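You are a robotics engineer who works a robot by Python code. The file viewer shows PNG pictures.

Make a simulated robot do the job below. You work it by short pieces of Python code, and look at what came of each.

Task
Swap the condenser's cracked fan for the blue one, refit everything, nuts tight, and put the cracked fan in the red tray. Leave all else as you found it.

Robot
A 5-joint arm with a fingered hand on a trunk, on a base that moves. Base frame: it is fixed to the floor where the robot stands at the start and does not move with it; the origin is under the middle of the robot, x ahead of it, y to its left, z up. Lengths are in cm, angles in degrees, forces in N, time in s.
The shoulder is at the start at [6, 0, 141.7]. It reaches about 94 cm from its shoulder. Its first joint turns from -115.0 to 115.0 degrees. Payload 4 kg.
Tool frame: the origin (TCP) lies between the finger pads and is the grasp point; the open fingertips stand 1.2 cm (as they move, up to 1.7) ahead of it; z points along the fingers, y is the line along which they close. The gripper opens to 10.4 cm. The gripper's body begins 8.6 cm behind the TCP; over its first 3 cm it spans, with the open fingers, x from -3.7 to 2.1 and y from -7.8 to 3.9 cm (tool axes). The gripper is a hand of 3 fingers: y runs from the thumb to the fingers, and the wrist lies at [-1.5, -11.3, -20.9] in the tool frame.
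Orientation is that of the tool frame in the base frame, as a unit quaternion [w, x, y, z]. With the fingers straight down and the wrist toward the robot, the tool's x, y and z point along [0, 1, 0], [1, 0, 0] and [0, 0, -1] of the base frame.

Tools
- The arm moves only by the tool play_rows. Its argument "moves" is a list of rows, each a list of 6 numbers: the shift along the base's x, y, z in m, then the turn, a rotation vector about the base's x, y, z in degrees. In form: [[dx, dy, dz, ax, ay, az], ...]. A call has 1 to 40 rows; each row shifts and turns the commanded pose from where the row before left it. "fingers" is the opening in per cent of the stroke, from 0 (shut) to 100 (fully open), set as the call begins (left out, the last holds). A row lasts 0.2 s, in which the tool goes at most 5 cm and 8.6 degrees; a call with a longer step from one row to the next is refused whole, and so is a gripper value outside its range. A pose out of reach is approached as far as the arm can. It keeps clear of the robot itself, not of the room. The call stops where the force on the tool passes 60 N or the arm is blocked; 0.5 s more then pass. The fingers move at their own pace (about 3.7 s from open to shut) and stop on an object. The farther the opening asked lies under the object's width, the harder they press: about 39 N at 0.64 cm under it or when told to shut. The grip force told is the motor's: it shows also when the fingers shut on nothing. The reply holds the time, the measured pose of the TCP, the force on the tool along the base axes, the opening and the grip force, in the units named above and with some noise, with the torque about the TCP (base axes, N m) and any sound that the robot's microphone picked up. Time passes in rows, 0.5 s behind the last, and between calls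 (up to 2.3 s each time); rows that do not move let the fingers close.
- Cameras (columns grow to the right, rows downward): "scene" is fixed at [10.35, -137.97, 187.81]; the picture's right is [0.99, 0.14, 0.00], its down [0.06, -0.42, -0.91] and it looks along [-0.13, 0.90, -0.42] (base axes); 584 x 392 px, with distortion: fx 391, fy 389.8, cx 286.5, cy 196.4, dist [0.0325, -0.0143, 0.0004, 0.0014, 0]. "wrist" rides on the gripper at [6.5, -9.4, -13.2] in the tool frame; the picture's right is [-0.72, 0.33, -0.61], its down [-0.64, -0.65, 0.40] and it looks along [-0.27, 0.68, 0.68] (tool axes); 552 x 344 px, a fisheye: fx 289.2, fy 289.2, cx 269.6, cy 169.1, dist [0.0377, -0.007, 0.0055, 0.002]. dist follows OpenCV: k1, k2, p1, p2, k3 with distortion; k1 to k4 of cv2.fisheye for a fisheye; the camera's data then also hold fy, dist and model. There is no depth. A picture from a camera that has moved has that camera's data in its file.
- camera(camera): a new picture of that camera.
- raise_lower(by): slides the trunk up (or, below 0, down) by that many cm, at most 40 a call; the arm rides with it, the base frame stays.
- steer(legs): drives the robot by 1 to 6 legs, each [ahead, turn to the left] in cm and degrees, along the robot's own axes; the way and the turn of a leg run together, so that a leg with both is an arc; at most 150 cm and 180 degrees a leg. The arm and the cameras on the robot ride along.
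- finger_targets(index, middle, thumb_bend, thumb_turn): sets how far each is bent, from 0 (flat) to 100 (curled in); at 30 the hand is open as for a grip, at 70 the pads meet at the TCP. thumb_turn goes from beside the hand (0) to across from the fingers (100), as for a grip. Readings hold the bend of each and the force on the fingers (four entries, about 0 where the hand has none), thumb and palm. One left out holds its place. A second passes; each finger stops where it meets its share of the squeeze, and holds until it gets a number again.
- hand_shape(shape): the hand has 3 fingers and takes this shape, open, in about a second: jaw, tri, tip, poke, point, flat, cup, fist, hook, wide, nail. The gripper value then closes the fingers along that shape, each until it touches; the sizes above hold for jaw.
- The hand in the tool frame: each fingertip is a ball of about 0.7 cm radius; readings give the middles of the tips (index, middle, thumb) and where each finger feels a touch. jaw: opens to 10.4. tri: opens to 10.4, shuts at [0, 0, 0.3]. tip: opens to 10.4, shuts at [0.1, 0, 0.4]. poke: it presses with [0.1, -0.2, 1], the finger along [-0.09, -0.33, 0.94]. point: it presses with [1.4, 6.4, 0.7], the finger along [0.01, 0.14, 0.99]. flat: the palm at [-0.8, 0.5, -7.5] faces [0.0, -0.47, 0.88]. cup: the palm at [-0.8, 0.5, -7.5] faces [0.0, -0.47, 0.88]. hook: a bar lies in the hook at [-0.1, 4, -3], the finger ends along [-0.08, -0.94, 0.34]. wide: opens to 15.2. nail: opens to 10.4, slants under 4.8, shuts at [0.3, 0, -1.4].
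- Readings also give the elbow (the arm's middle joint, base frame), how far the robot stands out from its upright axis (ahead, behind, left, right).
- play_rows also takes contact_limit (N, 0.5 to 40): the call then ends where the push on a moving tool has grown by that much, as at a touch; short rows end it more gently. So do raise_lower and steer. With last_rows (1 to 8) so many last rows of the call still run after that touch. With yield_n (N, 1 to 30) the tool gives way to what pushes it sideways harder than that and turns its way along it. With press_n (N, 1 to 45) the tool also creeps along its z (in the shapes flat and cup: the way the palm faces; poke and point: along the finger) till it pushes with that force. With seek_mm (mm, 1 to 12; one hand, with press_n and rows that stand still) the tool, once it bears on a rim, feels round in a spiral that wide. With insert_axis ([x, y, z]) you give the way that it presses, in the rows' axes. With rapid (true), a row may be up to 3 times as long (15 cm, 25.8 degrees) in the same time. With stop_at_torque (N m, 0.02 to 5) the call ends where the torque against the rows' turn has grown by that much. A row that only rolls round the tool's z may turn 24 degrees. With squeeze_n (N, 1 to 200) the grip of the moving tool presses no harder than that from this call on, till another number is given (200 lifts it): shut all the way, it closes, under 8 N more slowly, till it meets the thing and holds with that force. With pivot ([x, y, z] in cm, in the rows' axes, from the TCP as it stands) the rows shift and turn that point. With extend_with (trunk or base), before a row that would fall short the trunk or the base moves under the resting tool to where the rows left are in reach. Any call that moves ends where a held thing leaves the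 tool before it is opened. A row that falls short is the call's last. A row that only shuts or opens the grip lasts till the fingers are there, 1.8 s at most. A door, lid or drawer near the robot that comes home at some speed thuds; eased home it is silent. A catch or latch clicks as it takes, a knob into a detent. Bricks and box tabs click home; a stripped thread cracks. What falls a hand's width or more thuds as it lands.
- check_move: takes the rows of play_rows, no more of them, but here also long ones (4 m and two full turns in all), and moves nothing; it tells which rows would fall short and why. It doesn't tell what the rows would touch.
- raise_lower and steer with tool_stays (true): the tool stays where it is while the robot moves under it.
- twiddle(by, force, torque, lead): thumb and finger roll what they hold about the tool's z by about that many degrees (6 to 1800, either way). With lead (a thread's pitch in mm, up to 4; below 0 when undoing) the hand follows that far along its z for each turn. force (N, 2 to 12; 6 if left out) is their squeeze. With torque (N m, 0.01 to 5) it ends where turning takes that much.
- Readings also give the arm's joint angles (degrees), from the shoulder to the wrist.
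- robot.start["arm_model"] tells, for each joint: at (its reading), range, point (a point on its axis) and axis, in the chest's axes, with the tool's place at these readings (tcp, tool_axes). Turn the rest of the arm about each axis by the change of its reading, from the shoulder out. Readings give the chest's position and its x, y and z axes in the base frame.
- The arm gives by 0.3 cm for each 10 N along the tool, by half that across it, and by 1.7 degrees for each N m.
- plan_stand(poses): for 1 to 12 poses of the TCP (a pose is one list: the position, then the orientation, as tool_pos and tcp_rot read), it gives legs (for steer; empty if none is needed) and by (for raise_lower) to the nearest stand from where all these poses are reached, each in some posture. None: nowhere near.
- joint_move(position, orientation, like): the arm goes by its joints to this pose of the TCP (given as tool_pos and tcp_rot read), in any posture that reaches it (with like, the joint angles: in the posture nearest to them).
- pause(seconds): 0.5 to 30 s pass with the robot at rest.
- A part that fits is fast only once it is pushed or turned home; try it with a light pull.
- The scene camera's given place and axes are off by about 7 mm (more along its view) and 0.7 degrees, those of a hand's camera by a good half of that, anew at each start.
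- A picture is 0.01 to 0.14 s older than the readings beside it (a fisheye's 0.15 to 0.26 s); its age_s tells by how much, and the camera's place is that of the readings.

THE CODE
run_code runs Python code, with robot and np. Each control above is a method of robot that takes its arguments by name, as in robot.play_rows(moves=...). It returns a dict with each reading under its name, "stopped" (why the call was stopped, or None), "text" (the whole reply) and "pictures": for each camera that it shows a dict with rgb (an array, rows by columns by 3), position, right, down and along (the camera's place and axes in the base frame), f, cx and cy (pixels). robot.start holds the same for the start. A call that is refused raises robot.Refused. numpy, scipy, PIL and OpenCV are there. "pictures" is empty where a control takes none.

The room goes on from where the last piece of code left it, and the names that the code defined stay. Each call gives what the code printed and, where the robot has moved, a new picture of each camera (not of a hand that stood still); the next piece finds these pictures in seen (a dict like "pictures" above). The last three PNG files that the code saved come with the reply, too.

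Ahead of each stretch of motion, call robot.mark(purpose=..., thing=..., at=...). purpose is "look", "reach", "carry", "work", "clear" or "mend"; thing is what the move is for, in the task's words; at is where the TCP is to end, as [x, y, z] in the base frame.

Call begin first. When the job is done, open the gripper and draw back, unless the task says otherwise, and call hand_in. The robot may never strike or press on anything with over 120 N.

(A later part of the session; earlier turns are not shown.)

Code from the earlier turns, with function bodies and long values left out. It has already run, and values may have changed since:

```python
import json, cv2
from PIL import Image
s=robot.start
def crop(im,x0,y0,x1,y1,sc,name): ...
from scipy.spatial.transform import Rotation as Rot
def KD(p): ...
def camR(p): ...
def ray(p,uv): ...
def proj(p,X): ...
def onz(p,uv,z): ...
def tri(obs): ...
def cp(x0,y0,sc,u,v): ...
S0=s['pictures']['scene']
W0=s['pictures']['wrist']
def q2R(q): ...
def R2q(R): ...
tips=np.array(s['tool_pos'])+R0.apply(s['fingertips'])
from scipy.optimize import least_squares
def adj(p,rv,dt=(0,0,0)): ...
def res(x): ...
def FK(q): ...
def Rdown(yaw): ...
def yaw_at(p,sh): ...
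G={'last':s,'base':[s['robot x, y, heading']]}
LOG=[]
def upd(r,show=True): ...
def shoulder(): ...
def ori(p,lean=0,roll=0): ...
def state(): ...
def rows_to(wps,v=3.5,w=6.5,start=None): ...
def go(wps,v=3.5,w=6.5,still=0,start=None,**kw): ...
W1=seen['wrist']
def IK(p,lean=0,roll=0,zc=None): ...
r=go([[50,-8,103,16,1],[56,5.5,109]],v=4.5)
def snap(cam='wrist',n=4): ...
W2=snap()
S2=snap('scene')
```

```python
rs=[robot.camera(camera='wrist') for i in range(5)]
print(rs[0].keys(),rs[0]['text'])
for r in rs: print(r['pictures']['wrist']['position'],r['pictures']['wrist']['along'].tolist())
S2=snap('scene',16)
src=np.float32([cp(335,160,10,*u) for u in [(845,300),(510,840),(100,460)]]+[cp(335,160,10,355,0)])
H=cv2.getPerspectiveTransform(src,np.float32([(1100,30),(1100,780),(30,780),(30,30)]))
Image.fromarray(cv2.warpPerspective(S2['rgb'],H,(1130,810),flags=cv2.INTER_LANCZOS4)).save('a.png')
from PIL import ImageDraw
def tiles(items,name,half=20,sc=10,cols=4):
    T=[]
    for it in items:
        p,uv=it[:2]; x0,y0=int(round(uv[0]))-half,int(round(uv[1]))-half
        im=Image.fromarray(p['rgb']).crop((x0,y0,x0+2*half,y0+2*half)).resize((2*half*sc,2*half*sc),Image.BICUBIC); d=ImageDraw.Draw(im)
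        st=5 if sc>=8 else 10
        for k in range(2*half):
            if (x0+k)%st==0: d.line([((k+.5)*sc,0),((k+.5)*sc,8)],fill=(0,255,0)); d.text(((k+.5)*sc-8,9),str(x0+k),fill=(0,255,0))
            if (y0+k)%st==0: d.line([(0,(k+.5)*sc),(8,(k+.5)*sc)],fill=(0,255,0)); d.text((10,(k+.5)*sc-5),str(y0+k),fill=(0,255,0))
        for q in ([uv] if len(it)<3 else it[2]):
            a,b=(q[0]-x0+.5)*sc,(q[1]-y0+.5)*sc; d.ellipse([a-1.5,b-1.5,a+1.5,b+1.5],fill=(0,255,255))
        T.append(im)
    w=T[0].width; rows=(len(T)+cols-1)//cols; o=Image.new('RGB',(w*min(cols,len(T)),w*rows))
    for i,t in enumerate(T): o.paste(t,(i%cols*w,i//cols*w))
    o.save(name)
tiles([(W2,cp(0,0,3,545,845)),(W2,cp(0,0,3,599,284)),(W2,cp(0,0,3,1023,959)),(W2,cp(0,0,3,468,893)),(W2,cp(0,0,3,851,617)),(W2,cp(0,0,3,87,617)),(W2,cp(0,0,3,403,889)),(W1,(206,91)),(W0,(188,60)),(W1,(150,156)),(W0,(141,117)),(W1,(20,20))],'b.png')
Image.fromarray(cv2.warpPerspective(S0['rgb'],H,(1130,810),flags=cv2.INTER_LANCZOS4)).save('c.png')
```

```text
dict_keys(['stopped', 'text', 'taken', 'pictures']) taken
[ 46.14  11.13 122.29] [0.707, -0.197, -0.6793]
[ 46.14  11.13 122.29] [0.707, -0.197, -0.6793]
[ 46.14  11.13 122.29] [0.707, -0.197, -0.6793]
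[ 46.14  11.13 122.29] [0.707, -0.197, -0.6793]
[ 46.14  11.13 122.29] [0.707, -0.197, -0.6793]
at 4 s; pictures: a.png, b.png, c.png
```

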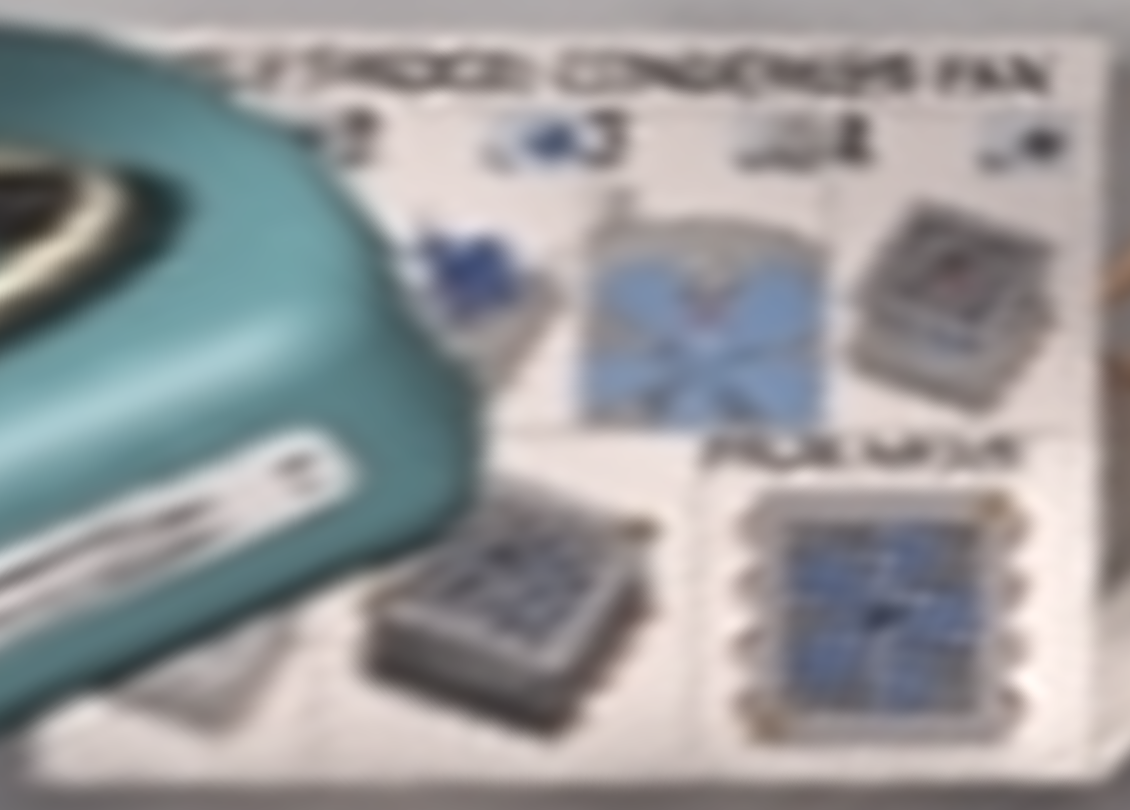

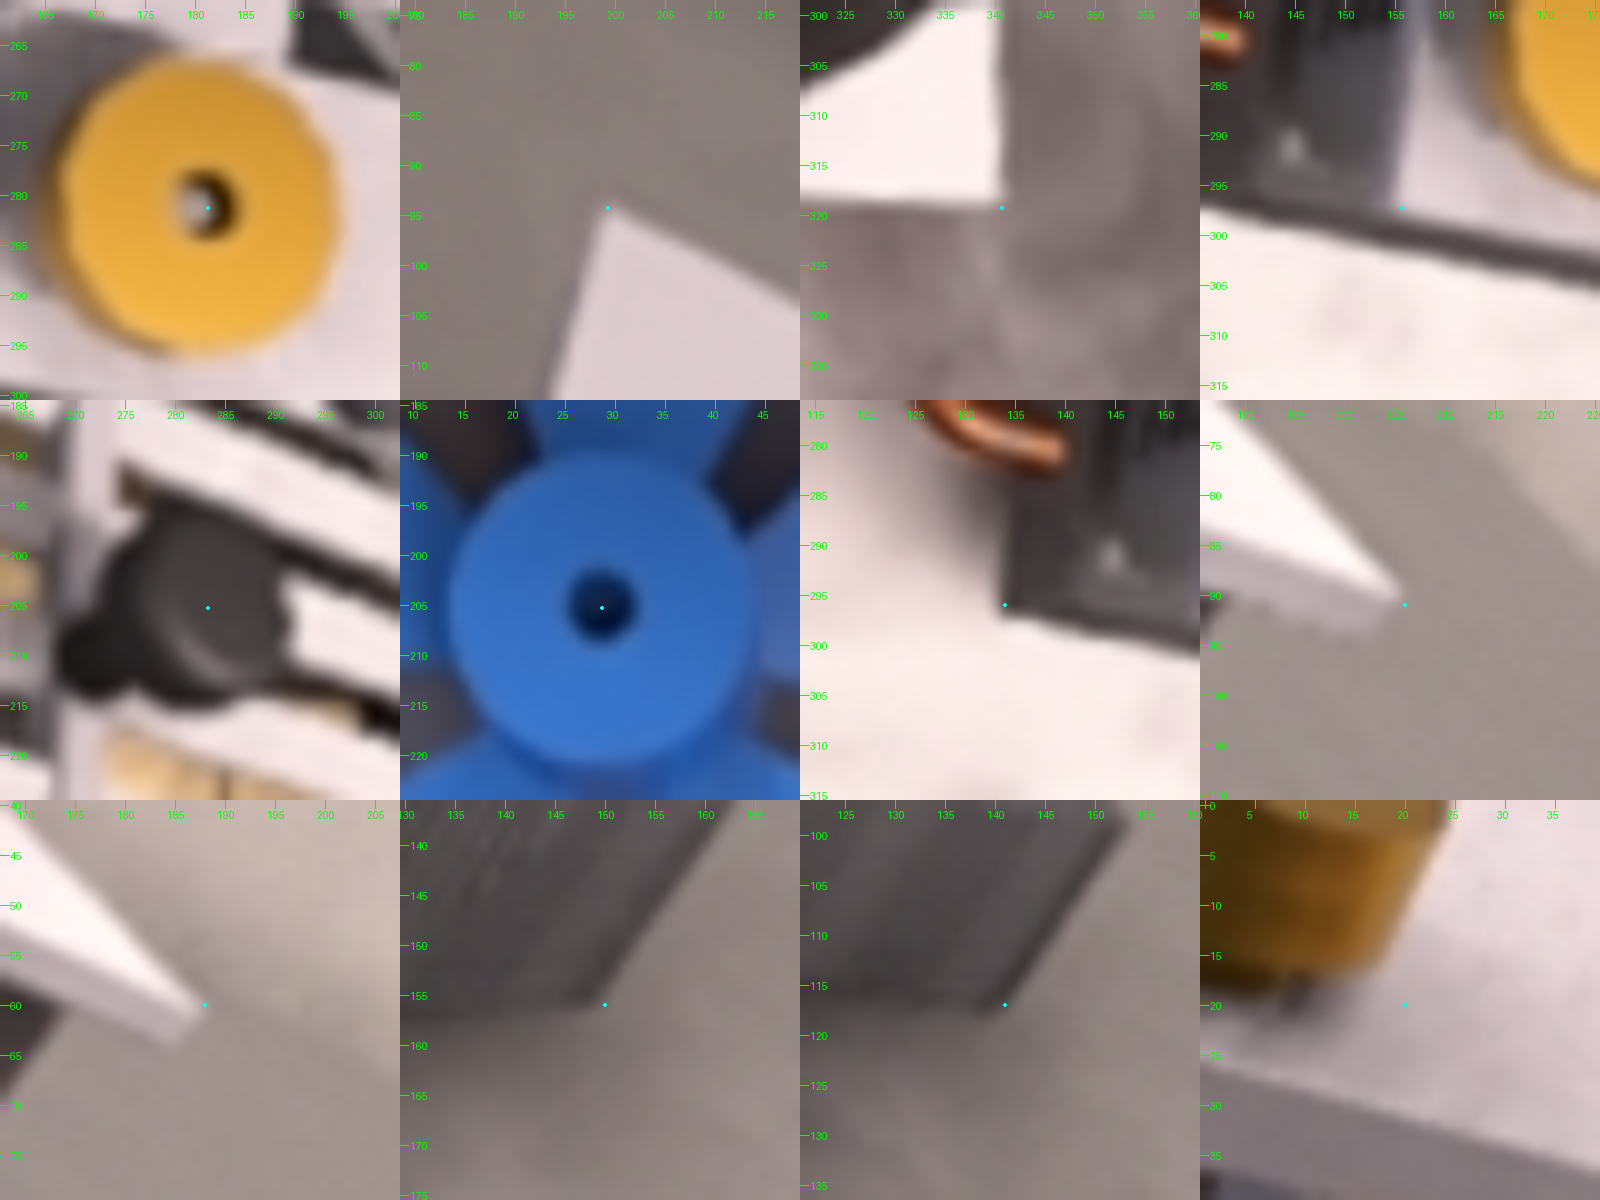

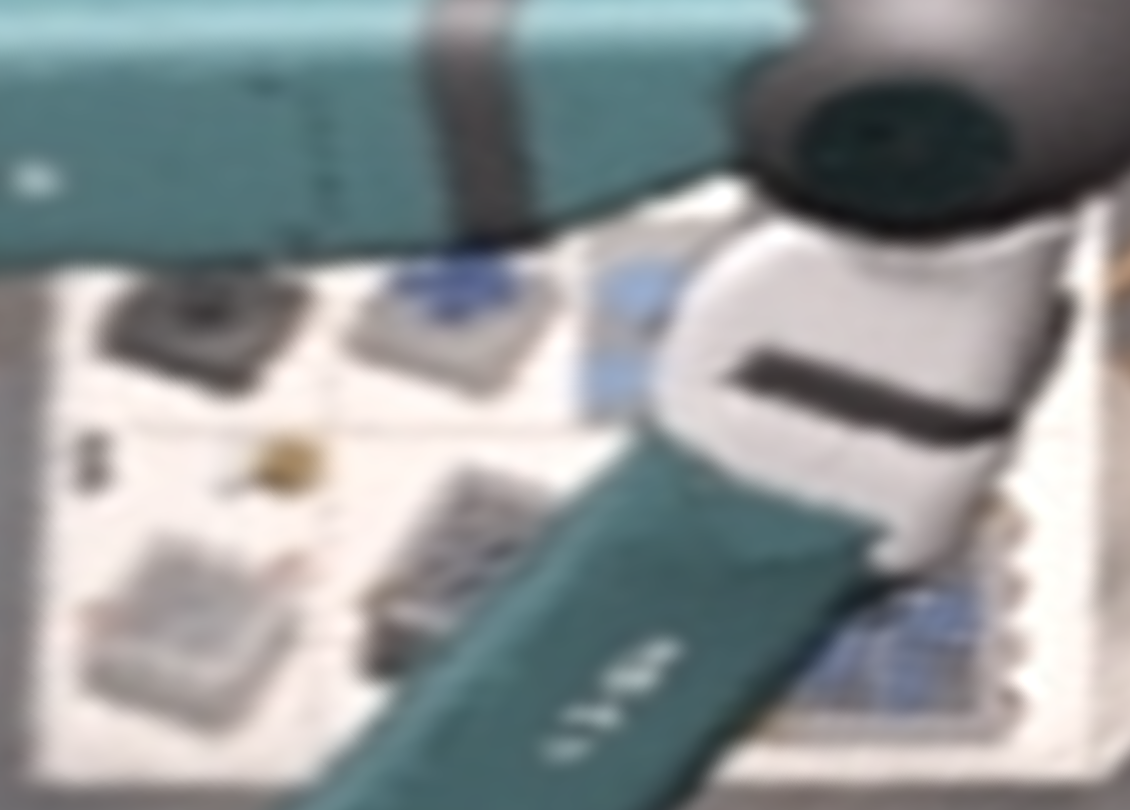

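```python
sc7=lambda u,v: cp(390,200,7,u,v)
PICS={'S':S2,'W0':W0,'W1':W1,'W2':W2}
OBS=[('NR','W0',(188,60)),('NR','W1',(206,89.7)),('NR','W2',(340.8,319)),('NR','S',sc7(655,660)),
('FL','W2',(199.2,93.8)),('FL','S',sc7(668,298)),('NL','W2',(155,297.8)),('NL','S',sc7(312,382)),('FR','S',sc7(1046,545)),
('bNR','W0',(140.5,118)),('bNR','W1',(149.5,156.3)),('bNR','S',sc7(612,822)),('bNL','W2',(133.3,297)),('bNL','S',sc7(298,547)),
('A','W2',(181.2,281)),('A','S',sc7(364,366)),('B','S',sc7(999,512)),('hub','W2',(28.8,205)),('hub','S',sc7(227,355)),('K','W2',(284,203.5)),('K','S',sc7(669,423))]
TOBS=[([0.55,5.78,0.35],(285.3,164)),([-1.1,5.89,0.27],(302.3,179.7)),([0,-5.89,0.24],(222.3,328))]
Rt=q2R(s['tcp_rot']); WT=dict(W0); WT['position']=Rt.inv().apply(W0['position']-np.array(s['tool_pos']))
for k in('right','down','along'): WT[k]=Rt.inv().apply(W0[k])
print(WT['position'],camR(WT).T.round(4).tolist())
PAR=dict(cx=70,cy=-.5,th=27.5,h=13.2,zg=94.3,zc=82.3,b1=13,b2=13,a=11.3,zn=95.5,zk=97.5,hx=51.6,hy=21.8,hz=85)
def model(P):
    c=np.array([P['cx'],P['cy'],0]); t=np.radians(P['th']); n=np.array([np.cos(t),np.sin(t),0]); u=np.array([-n[1],n[0],0]); z=np.array([0,0,1.]); h=P['h'];a=P['a']
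    M=dict(NR=c-h*n-h*u+P['zg']*z,NL=c-h*n+h*u+P['zg']*z,FL=c+h*n+h*u+P['zg']*z,FR=c+h*n-h*u+P['zg']*z,bNR=c-P['b1']*n-P['b2']*u+P['zc']*z,bNL=c-P['b1']*n+P['b2']*u+P['zc']*z,
      A=c-a*n+a*u+P['zn']*z,B=c+a*n-a*u+P['zn']*z,K=c+P['zk']*z,hub=np.array([P['hx'],P['hy'],P['hz']]))
    for k in P:
        if k.endswith('_x'): M[k[:-2]]=np.array([P[k],P[k[:-1]+'y'],P[k[:-1]+'z']])
    if 'extra' in G: M.update(G['extra'](P,c,n,u,z))
    return M
PRI=[]
def BA(ts=3.,show=True):
    names=list(PAR); wn=[k for k in PICS if k!='S']; N=len(names)
    def cams(x):
        C={'S':adj(PICS['S'],x[N:N+3],x[N+3:N+6])}
        for i,k in enumerate(wn):
            e=x[N+12+6*i:N+18+6*i]; C[k]=adj(PICS[k],x[N+6:N+9]+e[:3],x[N+9:N+12]+e[3:])
        return C
    def f(x):
        P=dict(zip(names,x)); M=model(P); C=cams(x); wt=adj(WT,x[N+6:N+9],x[N+9:N+12])
        r=[(proj(C[c],M[n])[0]-uv)/0.5 for n,c,uv in OBS]+[(proj(wt,o[0])[0]-o[1])/(o[2] if len(o)>2 else ts) for o in TOBS]
        e=x[N+12:].reshape(-1,6)
        return np.r_[np.ravel(r),x[N:N+3]/.6,x[N+3:N+6]/.7,x[N+6:N+9]/.35,x[N+9:N+12]/.4,(e/[.08,.08,.08,.04,.04,.04]).ravel(),[p(P,M) for p in PRI]]
    o=least_squares(f,np.r_[[PAR[k] for k in names],np.zeros(12+6*len(wn))]); x=o.x; sd=np.sqrt(np.diag(np.linalg.pinv(o.jac.T@o.jac)))
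    PAR.update(zip(names,x)); G['wc']=x[N+6:N+12]; G['sc']=x[N:N+6]; G['C']=cams(x)
    if show:
        print({k:(round(float(v),2),round(float(e),2)) for k,v,e in zip(names,x,sd)}); print('scene',G['sc'],'wrist',G['wc'],sd[N+6:N+12])
        R=o.fun[:2*len(OBS)].reshape(-1,2)*.5; print('rms',R.std(),[(a[0],a[1],b.round(1).tolist()) for a,b in zip(OBS,R) if np.abs(b).max()>.9]); print('tool res',o.fun[2*len(OBS):2*len(OBS)+2*len(TOBS)])
    return model(PAR)
def cw(p): return adj(p,G['wc'][:3],G['wc'][3:])
def cs(p): return adj(p,G['sc'][:3],G['sc'][3:])
M=BA(100); print(M['A'],M['B'])
M=BA(3); print(M['A'],M['B'])
r=G['last']; tp=np.array(r['tool_pos'])+q2R(r['tcp_rot']).apply(r['fingertips'])
tiles([(W2,proj(cw(WT),t)[0]) for t in r['fingertips']]+[(S2,proj(cs(S2),tp.mean(0))[0],proj(cs(S2),tp))]+[(W0,proj(cw(WT),t)[0]) for t in r['fingertips']]+[(S0,proj(cs(S2),tips.mean(0))[0],proj(cs(S2),tips))],'a.png',half=24,sc=8)
```

```text
[  6.38  -9.48 -13.09] [[-0.7186, 0.324, -0.6153], [-0.6409, -0.6519, 0.4052], [-0.2699, 0.6855, 0.6762]]
{'cx': (69.8, 0.19), 'cy': (0.01, 0.36), 'th': (27.37, 0.27), 'h': (13.11, 0.05), 'zg': (94.83, 0.35), 'zc': (82.63, 0.35), 'b1': (12.52, 0.08), 'b2': (12.53, 0.07), 'a': (11.29, 0.06), 'zn': (96.42, 0.38), 'zk': (97.4, 0.36), 'hx': (51.53, 0.18), 'hy': (22.39, 0.33), 'hz': (85.47, 0.56)}
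scene [-0.77  0.29  0.57 -0.17  0.    0.02] wrist [ 0.21  0.2  -0.01 -0.17 -0.18  0.19] [0.23 0.23 0.2  0.28 0.32 0.26]
rms 0.33403314308427845 [('K', 'W2', [0.3, 0.9])]
tool res [-0.02 -0.02 -0.03 -0.05 -0.   -0.09]
[54.58  4.85 96.42] [85.02 -4.83 96.42]
{'cx': (69.93, 0.16), 'cy': (0.27, 0.17), 'th': (27.48, 0.25), 'h': (13.11, 0.05), 'zg': (94.89, 0.2), 'zc': (82.71, 0.22), 'b1': (12.54, 0.08), 'b2': (12.54, 0.07), 'a': (11.29, 0.06), 'zn': (96.47, 0.25), 'zk': (97.43, 0.22), 'hx': (51.59, 0.15), 'hy': (22.6, 0.22), 'hz': (85.55, 0.47)}
scene [-0.75  0.26  0.5  -0.03 -0.02  0.07] wrist [ 0.2   0.07 -0.13 -0.23 -0.46  0.21] [0.23 0.22 0.19 0.12 0.14 0.18]
rms 0.33648176182719375 [('K', 'W2', [0.4, 1.0])]
tool res [-0.3   0.65 -0.39 -0.26  0.56 -1.37]
[54.7   5.08 96.47] [85.15 -4.54 96.47]
at 4 s; pictures: a.png
```

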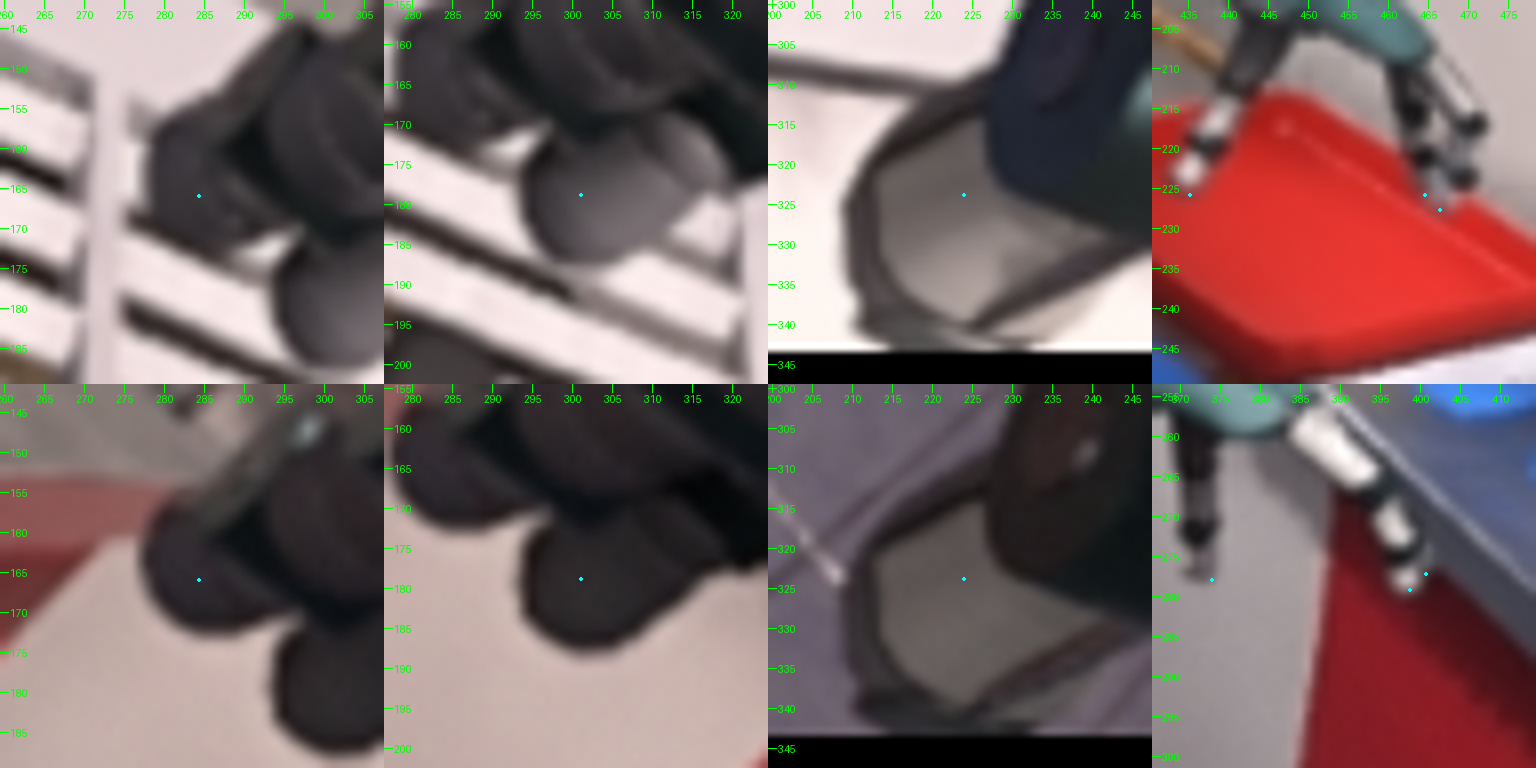

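```python
robot.mark(purpose='reach',thing='near grille nut',at=[54.7,5.0,96.6])
r=upd(robot.hand_shape(shape='tip')); print(r['fingertips'])
r=go([[54.7,5.0,100]],v=1.5,fingers=45,still=2); print(r['fingertips'],r['bend'])
W3=snap()
for r in LOG:
    if 'wrist' in r['pictures']:
        p=r['pictures']['wrist'];R=q2R(r['tcp_rot']); print(R.inv().apply(p['position']-np.array(r['tool_pos'])),R.inv().apply(p['along']).round(4).tolist())
crop(W3['rgb'],0,0,552,344,3,'a.png')
print(W3['position'],r['pictures']['wrist']['position'])
```

```text
t 4.7 pos [56.19, 5.64, 108.91] z [0.003, 0.003, -1.0] yaw 5.8 F [0.2, 0.1, 0.2] T [-0.01, -0.04, -0.03] gap 10.33 grip 0.0 ff [0.0, 0.1, 0.1, 0.0, 0.0, 0.1]  
[[0.18, 5.73, 0.29], [-0.82, -0.29, -4.45], [0.0, -5.89, 0.24]]
t 6.8 pos [54.7, 4.94, 100.05] z [0.002, -0.004, -1.0] yaw 5.4 F [0.1, -0.5, -0.1] T [0.01, -0.02, 0.01] gap 4.65 grip 0.0 ff [0.0, 0.0, 0.1, 0.0, 0.0, 0.1]  
    {'mean force': [0.34, 0.33, -0.3], "joints allow a turn about the tool's z of": [0.0, 0.0]}
[[0.01, 3.04, 0.43], [-0.97, -0.41, -4.63], [-0.03, -3.23, 0.31]] [51.0, 93.0, 52.0, 100.0]
Traceback (most recent call last):
  File "code12", line 10, in <module>
    print(W3['position'],r['pictures']['wrist']['position'])
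                         ~~~~~~~~~~~~~^^^^^^^^^
KeyError: 'wrist'
at 7 s; pictures: scene, wrist, a.png
```

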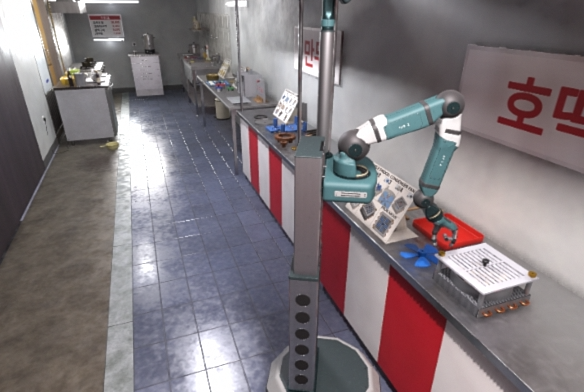

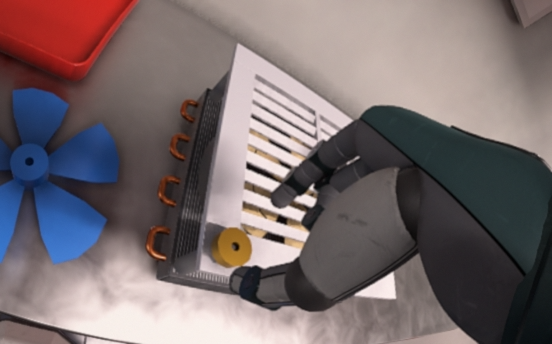

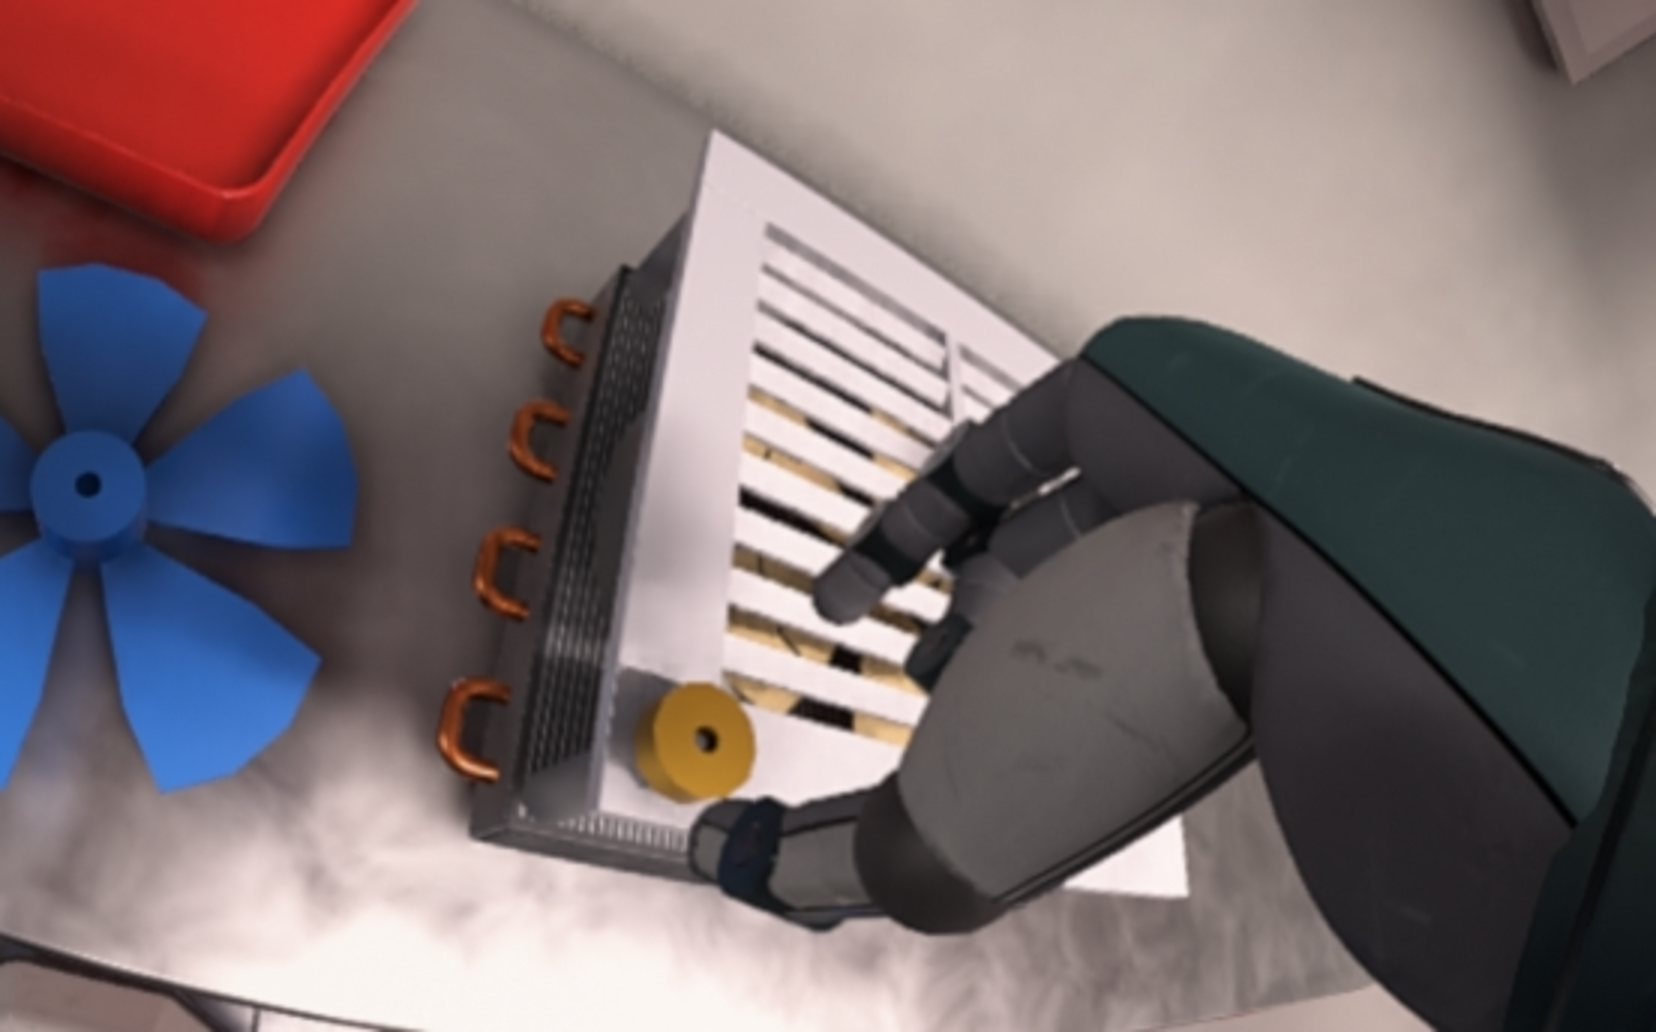

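```python
for p,r in [(W0,s),(W1,LOG[0]),(W2,LOG[1]),(W3,LOG[3])]:
    R=q2R(r['tcp_rot']); print(R.inv().apply(p['position']-np.array(r['tool_pos'])),R.inv().apply(p['along']).round(4).tolist(),R.inv().apply(p['right']).round(4).tolist())
c3=lambda u,v: cp(0,0,3,u,v)
new=[('A',c3(706,739)),('FL',c3(714,127)),('NR',c3(1189,898)),('NL',c3(597,811)),('hub',c3(88,484)),('bNL',c3(470,837)),('s1',c3(767,223)),('t1',c3(207,315)),('t2',c3(322,659)),('t3',c3(304,367))]
tiles([(W3,uv) for n,uv in new]+[(W3,proj(cw(WT),G['last']['fingertips'][i])[0]) for i in (0,2)]+[(W2,c3(642,370)),(W2,c3(180,455)),(W2,c3(278,750)),(W2,c3(260,501))],'a.png')
for n,uv in new[:6]: print(n,np.array(uv),proj(cw(W3),M[n]))
```

```text
[  6.38  -9.48 -13.09] [-0.2699, 0.6855, 0.6762] [-0.7186, 0.324, -0.6153]
[  6.64  -9.43 -13.24] [-0.2676, 0.6838, 0.6788] [-0.7178, 0.3285, -0.6139]
[  6.57  -9.44 -13.36] [-0.2698, 0.6832, 0.6786] [-0.72, 0.3248, -0.6132]
[  6.49  -9.42 -13.32] [-0.2674, 0.6832, 0.6795] [-0.7186, 0.3285, -0.6129]
A [235. 246.] [[233.21 245.58]]
FL [237.67  42.  ] [[235.86  41.42]]
NR [396. 299.] [[394.73 297.98]]
NL [198.67 270.  ] [[196.31 269.08]]
hub [ 29. 161.] [[ 27.43 159.75]]
bNL [156.33 278.67] [[154.06 278.65]]
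at 7 s; pictures: a.png
```

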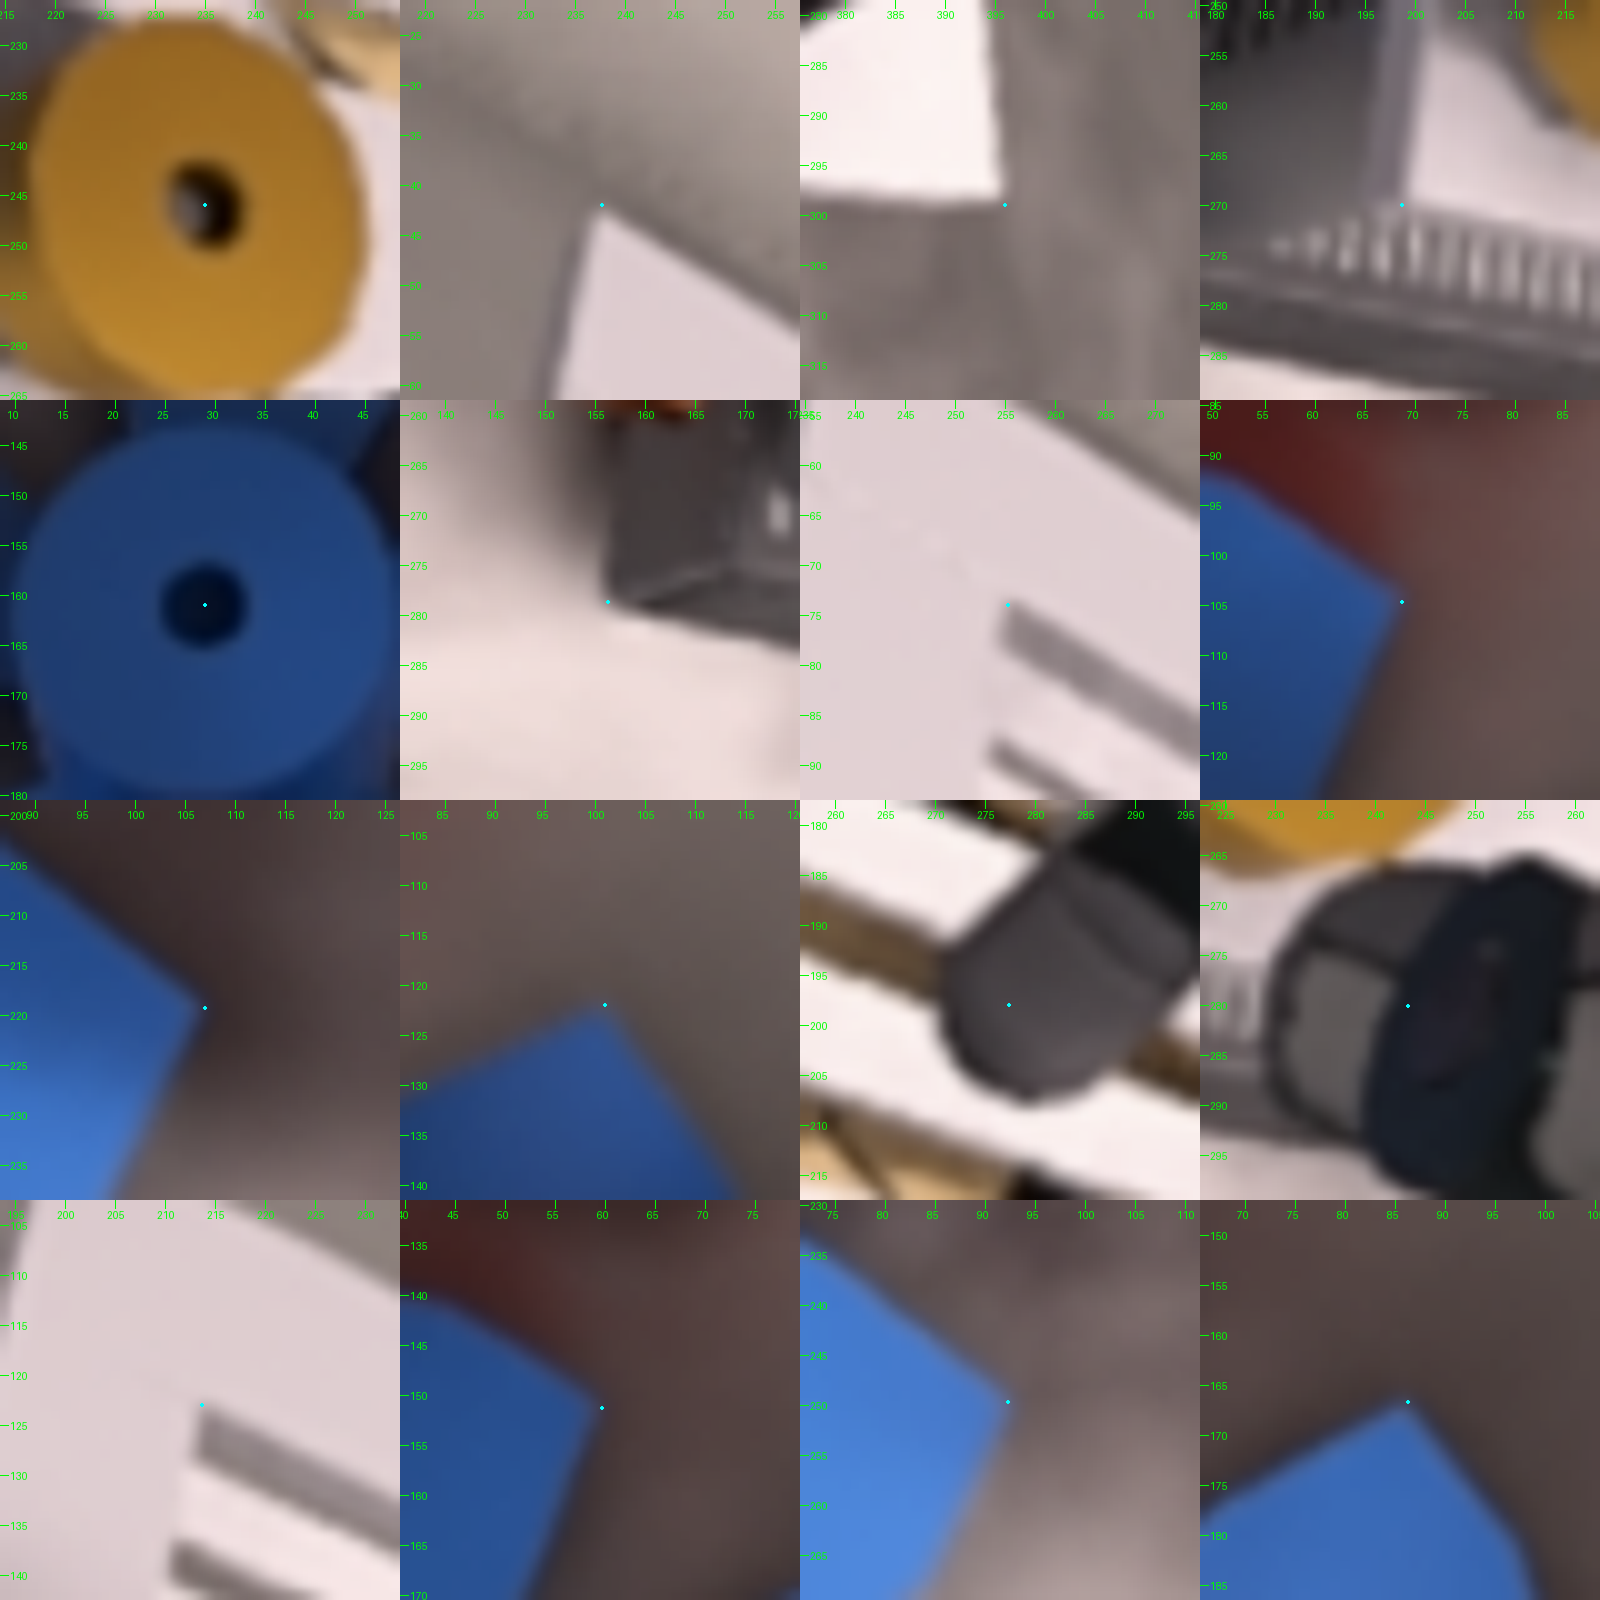

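```python
PR=[(W0,s),(W1,LOG[0]),(W2,LOG[1]),(W3,LOG[3])]
def setWT():
    global RWT
    RWT=Rot.concatenate([q2R(r['tcp_rot']).inv()*Rot.from_matrix(camR(p)) for p,r in PR]).mean()
    ps=np.array([(Rot.from_matrix(camR(p))*RWT.inv()).inv().apply(p['position']-np.array(r['tool_pos'])) for p,r in PR]); print(ps.mean(0),ps.std(0))
    WT['position']=ps.mean(0); WT['right'],WT['down'],WT['along']=RWT.as_matrix().T
setWT()
def toolpose(p):
    R=Rot.from_matrix(camR(p))*RWT.inv(); return p['position']-R.apply(WT['position']),R
for p,r in PR: t,R=toolpose(p); print(t,r['tool_pos'],R.apply([0,0,1]).round(4).tolist())
def addpt(n,X): PAR[n+'_x'],PAR[n+'_y'],PAR[n+'_z']=X
PICS['W3']=W3
OBS+=[('A','W3',(235,246)),('FL','W3',(237.3,42)),('NR','W3',(396,298.6)),('NL','W3',(199.2,269.7)),('hub','W3',(28.9,161)),('bNL','W3',(155.5,279)),('s1','W3',(255.3,73.3)),('t1','W3',(69,103.8)),('t2','W3',(107.2,219)),('t3','W3',(100.7,121.5)),
('s1','W2',(213.6,122.8)),('t1','W2',(59.8,150.3)),('t2','W2',(92.7,249.5)),('t3','W2',(86.3,166.4))]
for n in('s1','t1','t2','t3'): addpt(n,tri([(PICS[c],uv) for m,c,uv in OBS if m==n])[0])
TOBS[:]=[([0.55,5.78,0.35],(286.3,163.8),2),([-1.1,5.89,0.27],(302.3,179.3),2),([0,-5.89,0.24],(222.3,326),5),([0.01,3.04,0.43],(279.7,198.6),2),([-0.03,-3.23,0.31],(242.5,280),3)]
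M=BA(); print(M['A'],M['B'],M['hub'])
def fitcirc(p,uvs,z):
    X=np.array([onz(p,uv,z)[:2] for uv in uvs]); o=least_squares(lambda x:np.linalg.norm(X-x[:2],axis=1)-x[2],np.r_[X.mean(0),1]); return o.x
print(fitcirc(G['C']['W3'],[(217.5,243),(231,227.3),(251.3,249),(238,264.8),(245,233),(223,258)],PAR['zn']))
print(fitcirc(G['C']['W3'],[(9.5,161),(29,142.7),(48.3,161),(29,179.7)],PAR['hz']))
def circ(c,r,n=24): a=np.linspace(0,2*np.pi,n,endpoint=False); return np.array(c)+r*np.c_[np.cos(a),np.sin(a),0*a]
A=M['A'];C=G['C']
pts=np.r_[circ(A,1.45),circ([A[0],A[1],PAR['zg']],1.45)]
tiles([(W3,(232,246),proj(C['W3'],pts)),(W1,(20,20),proj(C['W1'],pts))],'a.png',half=30,sc=10)
```

```text
[  6.52  -9.44 -13.25] [0.11 0.01 0.09]
[ 30.97 -13.92  95.48] [31.01, -13.76, 95.61] [0.4181, -0.2248, -0.8801]
[ 40.94 -13.66  95.6 ] [40.85, -13.76, 95.6] [0.4179, -0.2234, -0.8806]
[ 56.18   5.63 109.01] [56.2, 5.59, 108.91] [-0.0004, 0.0036, -1.0]
[ 54.71   4.93 100.1 ] [54.7, 4.94, 100.05] [-0.0, -0.0038, -1.0]
{'cx': (69.94, 0.14), 'cy': (0.05, 0.12), 'th': (27.42, 0.23), 'h': (13.1, 0.04), 'zg': (94.76, 0.15), 'zc': (82.58, 0.18), 'b1': (12.51, 0.06), 'b2': (12.53, 0.06), 'a': (11.28, 0.06), 'zn': (96.27, 0.19), 'zk': (97.29, 0.17), 'hx': (51.66, 0.13), 'hy': (22.37, 0.17), 'hz': (85.27, 0.39), 's1_x': (73.67, 0.37), 's1_y': (13.32, 0.13), 's1_z': (94.7, 0.32), 't1_x': (60.34, 0.29), 't1_y': (26.46, 0.29), 't1_z': (82.53, 0.62), 't2_x': (53.92, 0.23), 't2_y': (13.19, 0.12), 't2_z': (83.98, 0.8), 't3_x': (61.26, 0.3), 't3_y': (21.79, 0.22), 't3_z': (83.79, 0.59)}
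scene [-0.83  0.29  0.53 -0.04 -0.01  0.14] wrist [ 0.28  0.21 -0.11 -0.31 -0.25  0.37] [0.19 0.18 0.17 0.09 0.1  0.15]
rms 0.28330650722524015 [('K', 'W2', [0.4, 1.0])]
tool res [-0.4   0.88 -0.05 -0.35  0.59 -0.45 -0.58 -0.47  0.7  -0.05]
[54.73  4.86 96.27] [85.15 -4.77 96.27] [51.66 22.37 85.27]
[54.75  4.89  1.35]
[51.67 22.37  1.91]
at 7 s; pictures: a.png
```

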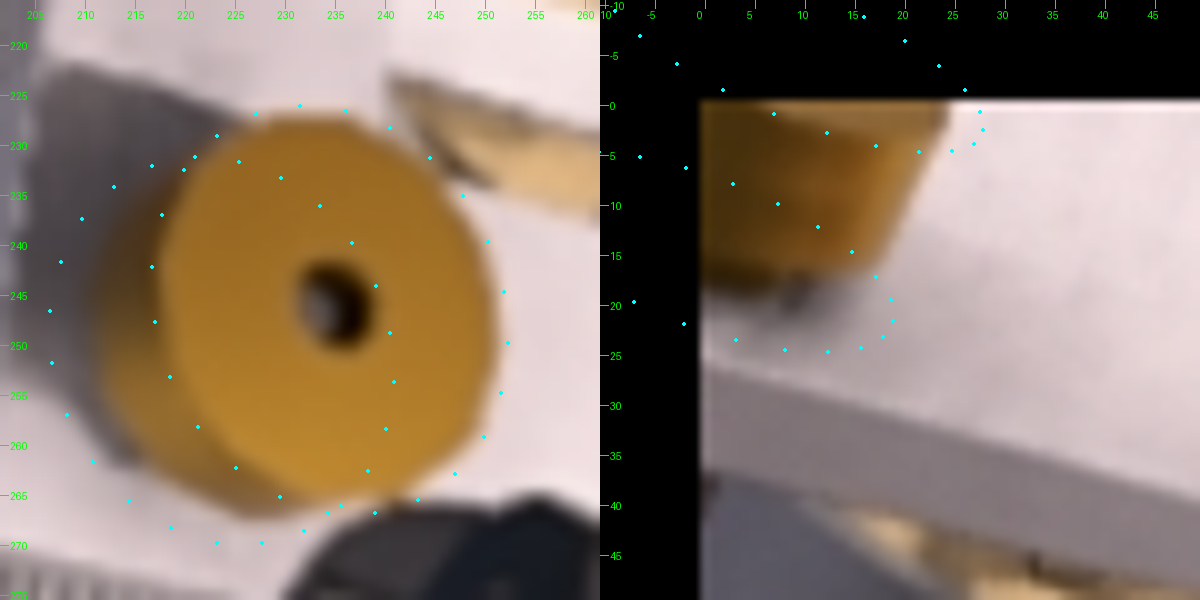

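```python
def cur():
    p=robot.camera(camera='wrist')['pictures']['wrist']; return toolpose(p)
def state():
    p,R=cur(); r=G['last']
    x=least_squares(lambda x:(ori(p,*x)*R.inv()).as_rotvec(),[0,r['joint angles'][6]]).x
    return np.r_[p,x],R
r=go([[54.75,4.88,96.15]],v=1.0,fingers=36,contact_limit=4); print(r['fingertips'])
W4=snap(); PR.append((W4,r)); print(toolpose(W4)[0])
tiles([(W4,(262,228),proj(cw(W4),np.r_[circ(M['A'],1.35),[M['A']]]))],'a.png',half=50,sc=8)
if not r['stopped']:
    robot.mark(purpose='work',thing='near grille nut',at=[54.75,4.88,96.3])
    r=upd(robot.twiddle(by=-360,force=8,lead=-1.0)); print(r['text'])
    W5=snap(); PR.append((W5,r)); print(toolpose(W5)[0])
    tiles([(p,(262,228),proj(cw(p),np.r_[circ(M['A'],1.35),[M['A']]])) for p in (W4,W5)],'a.png',half=50,sc=8)
```

```text
t 8.7 pos [54.72, 4.79, 96.13] z [-0.001, -0.004, -1.0] yaw 4.9 F [-0.6, -1.3, -0.3] T [0.0, 0.02, 0.05] gap 3.66 grip 0.1 ff [0.1, 0.0, 0.1, 0.1, 0.1, 0.1]  
    {"joints allow a turn about the tool's z of": [0.0, 0.0]}
[[0.06, 2.51, 0.38], [-0.97, -0.41, -4.63], [-0.09, -2.72, 0.3]]
[54.74  4.78 96.08]
t 10.8 pos [54.72, 4.77, 96.15] z [-0.001, -0.004, -1.0] yaw 4.9 F [2.3, -1.1, -0.1] T [0.0, 0.0, 0.01] gap 2.01 grip 8.5 ff [8.5, 0.0, 0.0, 0.0, 6.8, 0.1] STOP the wrist has no room to roll
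    {'mean force': [1.8, -0.15, 0.12], 'touch': [[0.05, 1.4, 0.37], None, [0.02, -1.25, 0.3]], 'fingers rolled': 0.0, 'strokes': 0}
t: 10.8
tool_pos: [54.72, 4.77, 96.15]
tcp_rot: [0.001, 0.676, 0.737, -0.002]
ft_force: [2.3, -1.1, -0.1]
mean force: [1.8, -0.15, 0.12]
wrist_torque: [0.0, 0.0, 0.01]
finger_gap: 2.01
grasp_force: 8.5
shape: tip
bend: [60.0, 100.0, 63.0, 100.0]
finger forces: [8.5, 0.0, 0.0, 0.0, 6.8, 0.1]
fingertips: [[0.0, 1.86, 0.37], [-0.77, -0.27, -5.66], [-0.03, -1.71, 0.26]]
touch: [[0.05, 1.4, 0.37], -, [0.02, -1.25, 0.3]]
joint angles: [-4.8, 65.3, 0.0, 128.3, 0.0, -50.6, -0.2]
elbow: [48.28, 2.64, 152.46]
trunk travel left (down, up): [-93.0, 6.0]
robot x, y, heading: [9.99, -0.06, 0.0]
stands out: [49.1, 28.6, 32.6, 32.6]
chest position: [10.0, 0.02, 141.64]
chest axes: [[1.0, 0.0017, -0.0002], [-0.0017, 1.0, -0.0001], [0.0002, 0.0001, 1.0]]
fingers rolled: 0.0
strokes: 0
stopped: the wrist has no room to roll
[54.74  4.75 96.11]
at 11 s; pictures: scene, wrist, a.png
```

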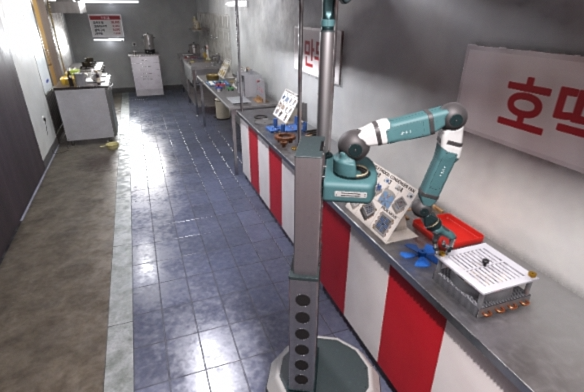

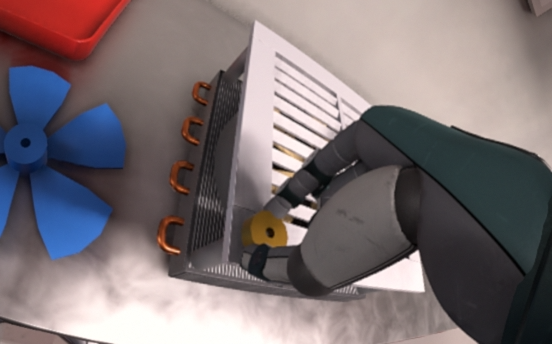

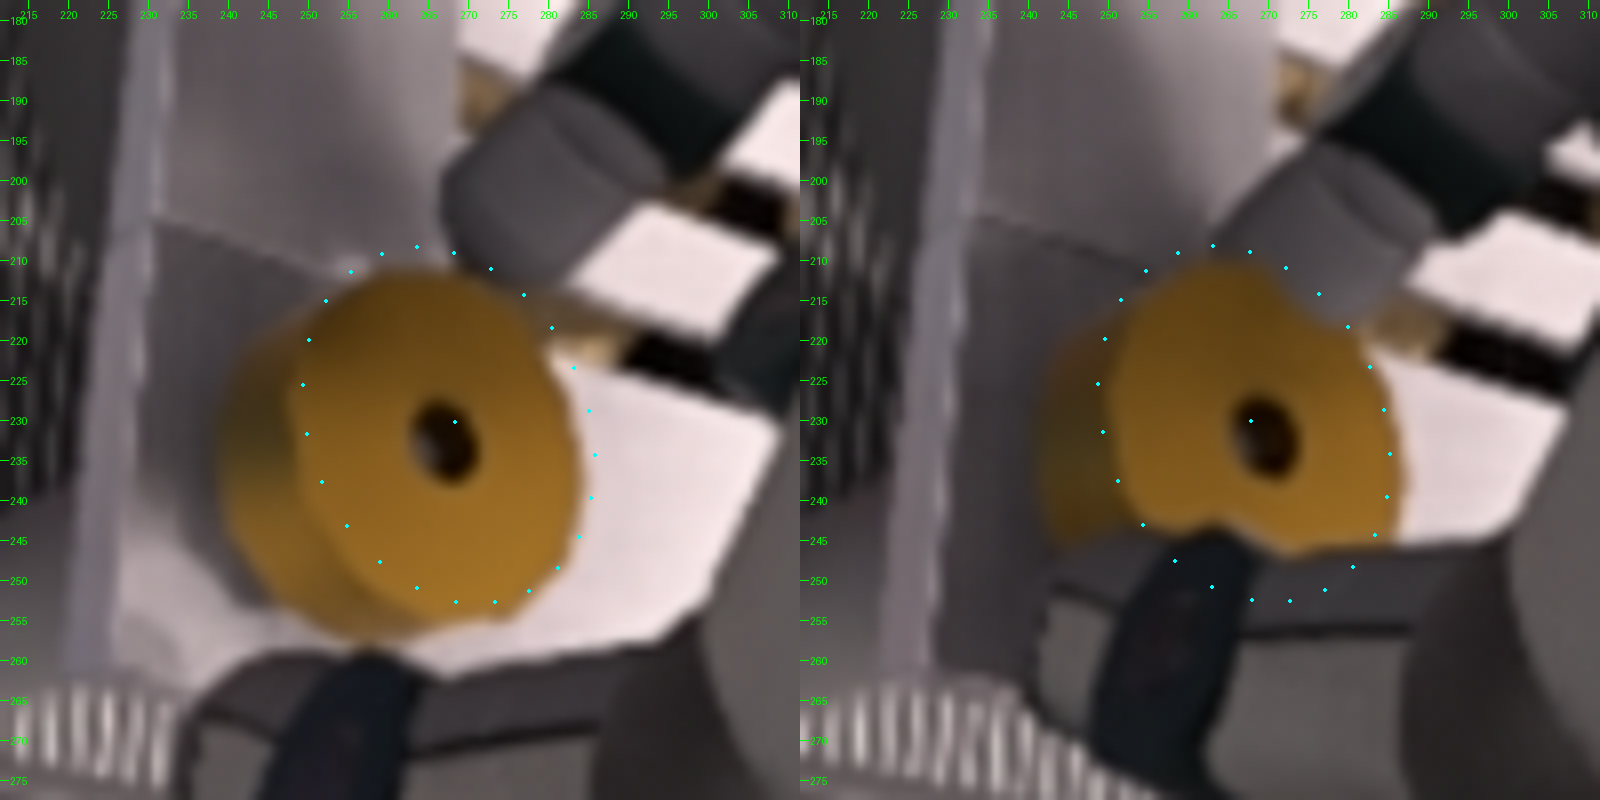

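```python
r=upd(robot.twiddle(by=-60,force=10)); print(r['text'])
W6=snap(); print(toolpose(W6)[0])
tiles([(p,(262,228),proj(cw(p),np.r_[circ(M['A'],1.35),[M['A']]])) for p in (W5,W6)],'a.png',half=50,sc=8)
```

```text
t 17.8 pos [54.68, 4.75, 96.13] z [-0.001, -0.004, -1.0] yaw 4.9 F [0.2, 0.3, 0.3] T [-0.02, 0.0, 0.01] gap 2.93 grip 0.0 ff [0.0, 0.0, 0.0, 0.0, 0.0, 0.1]  
    {'fingers rolled': -59.0, 'strokes': 3}
t: 17.8
tool_pos: [54.68, 4.75, 96.13]
tcp_rot: [0.001, 0.676, 0.737, -0.002]
ft_force: [0.2, 0.3, 0.3]
wrist_torque: [-0.02, 0.0, 0.01]
finger_gap: 2.93
grasp_force: 0.0
shape: tip
bend: [57.0, 94.0, 59.0, 100.0]
finger forces: [0.0, 0.0, 0.0, 0.0, 0.0, 0.1]
fingertips: [[0.13, 2.35, 0.39], [-0.75, -0.45, -4.85], [-0.06, -2.19, 0.26]]
joint angles: [-4.8, 65.4, 0.0, 128.3, 0.0, -50.6, -0.2]
elbow: [48.28, 2.64, 152.46]
trunk travel left (down, up): [-93.0, 6.0]
robot x, y, heading: [9.98, -0.06, 0.0]
stands out: [49.3, 28.6, 32.6, 32.6]
chest position: [9.98, 0.02, 141.64]
chest axes: [[1.0, 0.0015, 0.0], [-0.0015, 1.0, -0.0001], [0.0, 0.0001, 1.0]]
fingers rolled: -59.0
strokes: 3
[54.7   4.74 96.09]
at 18 s; pictures: scene, wrist, a.png
```

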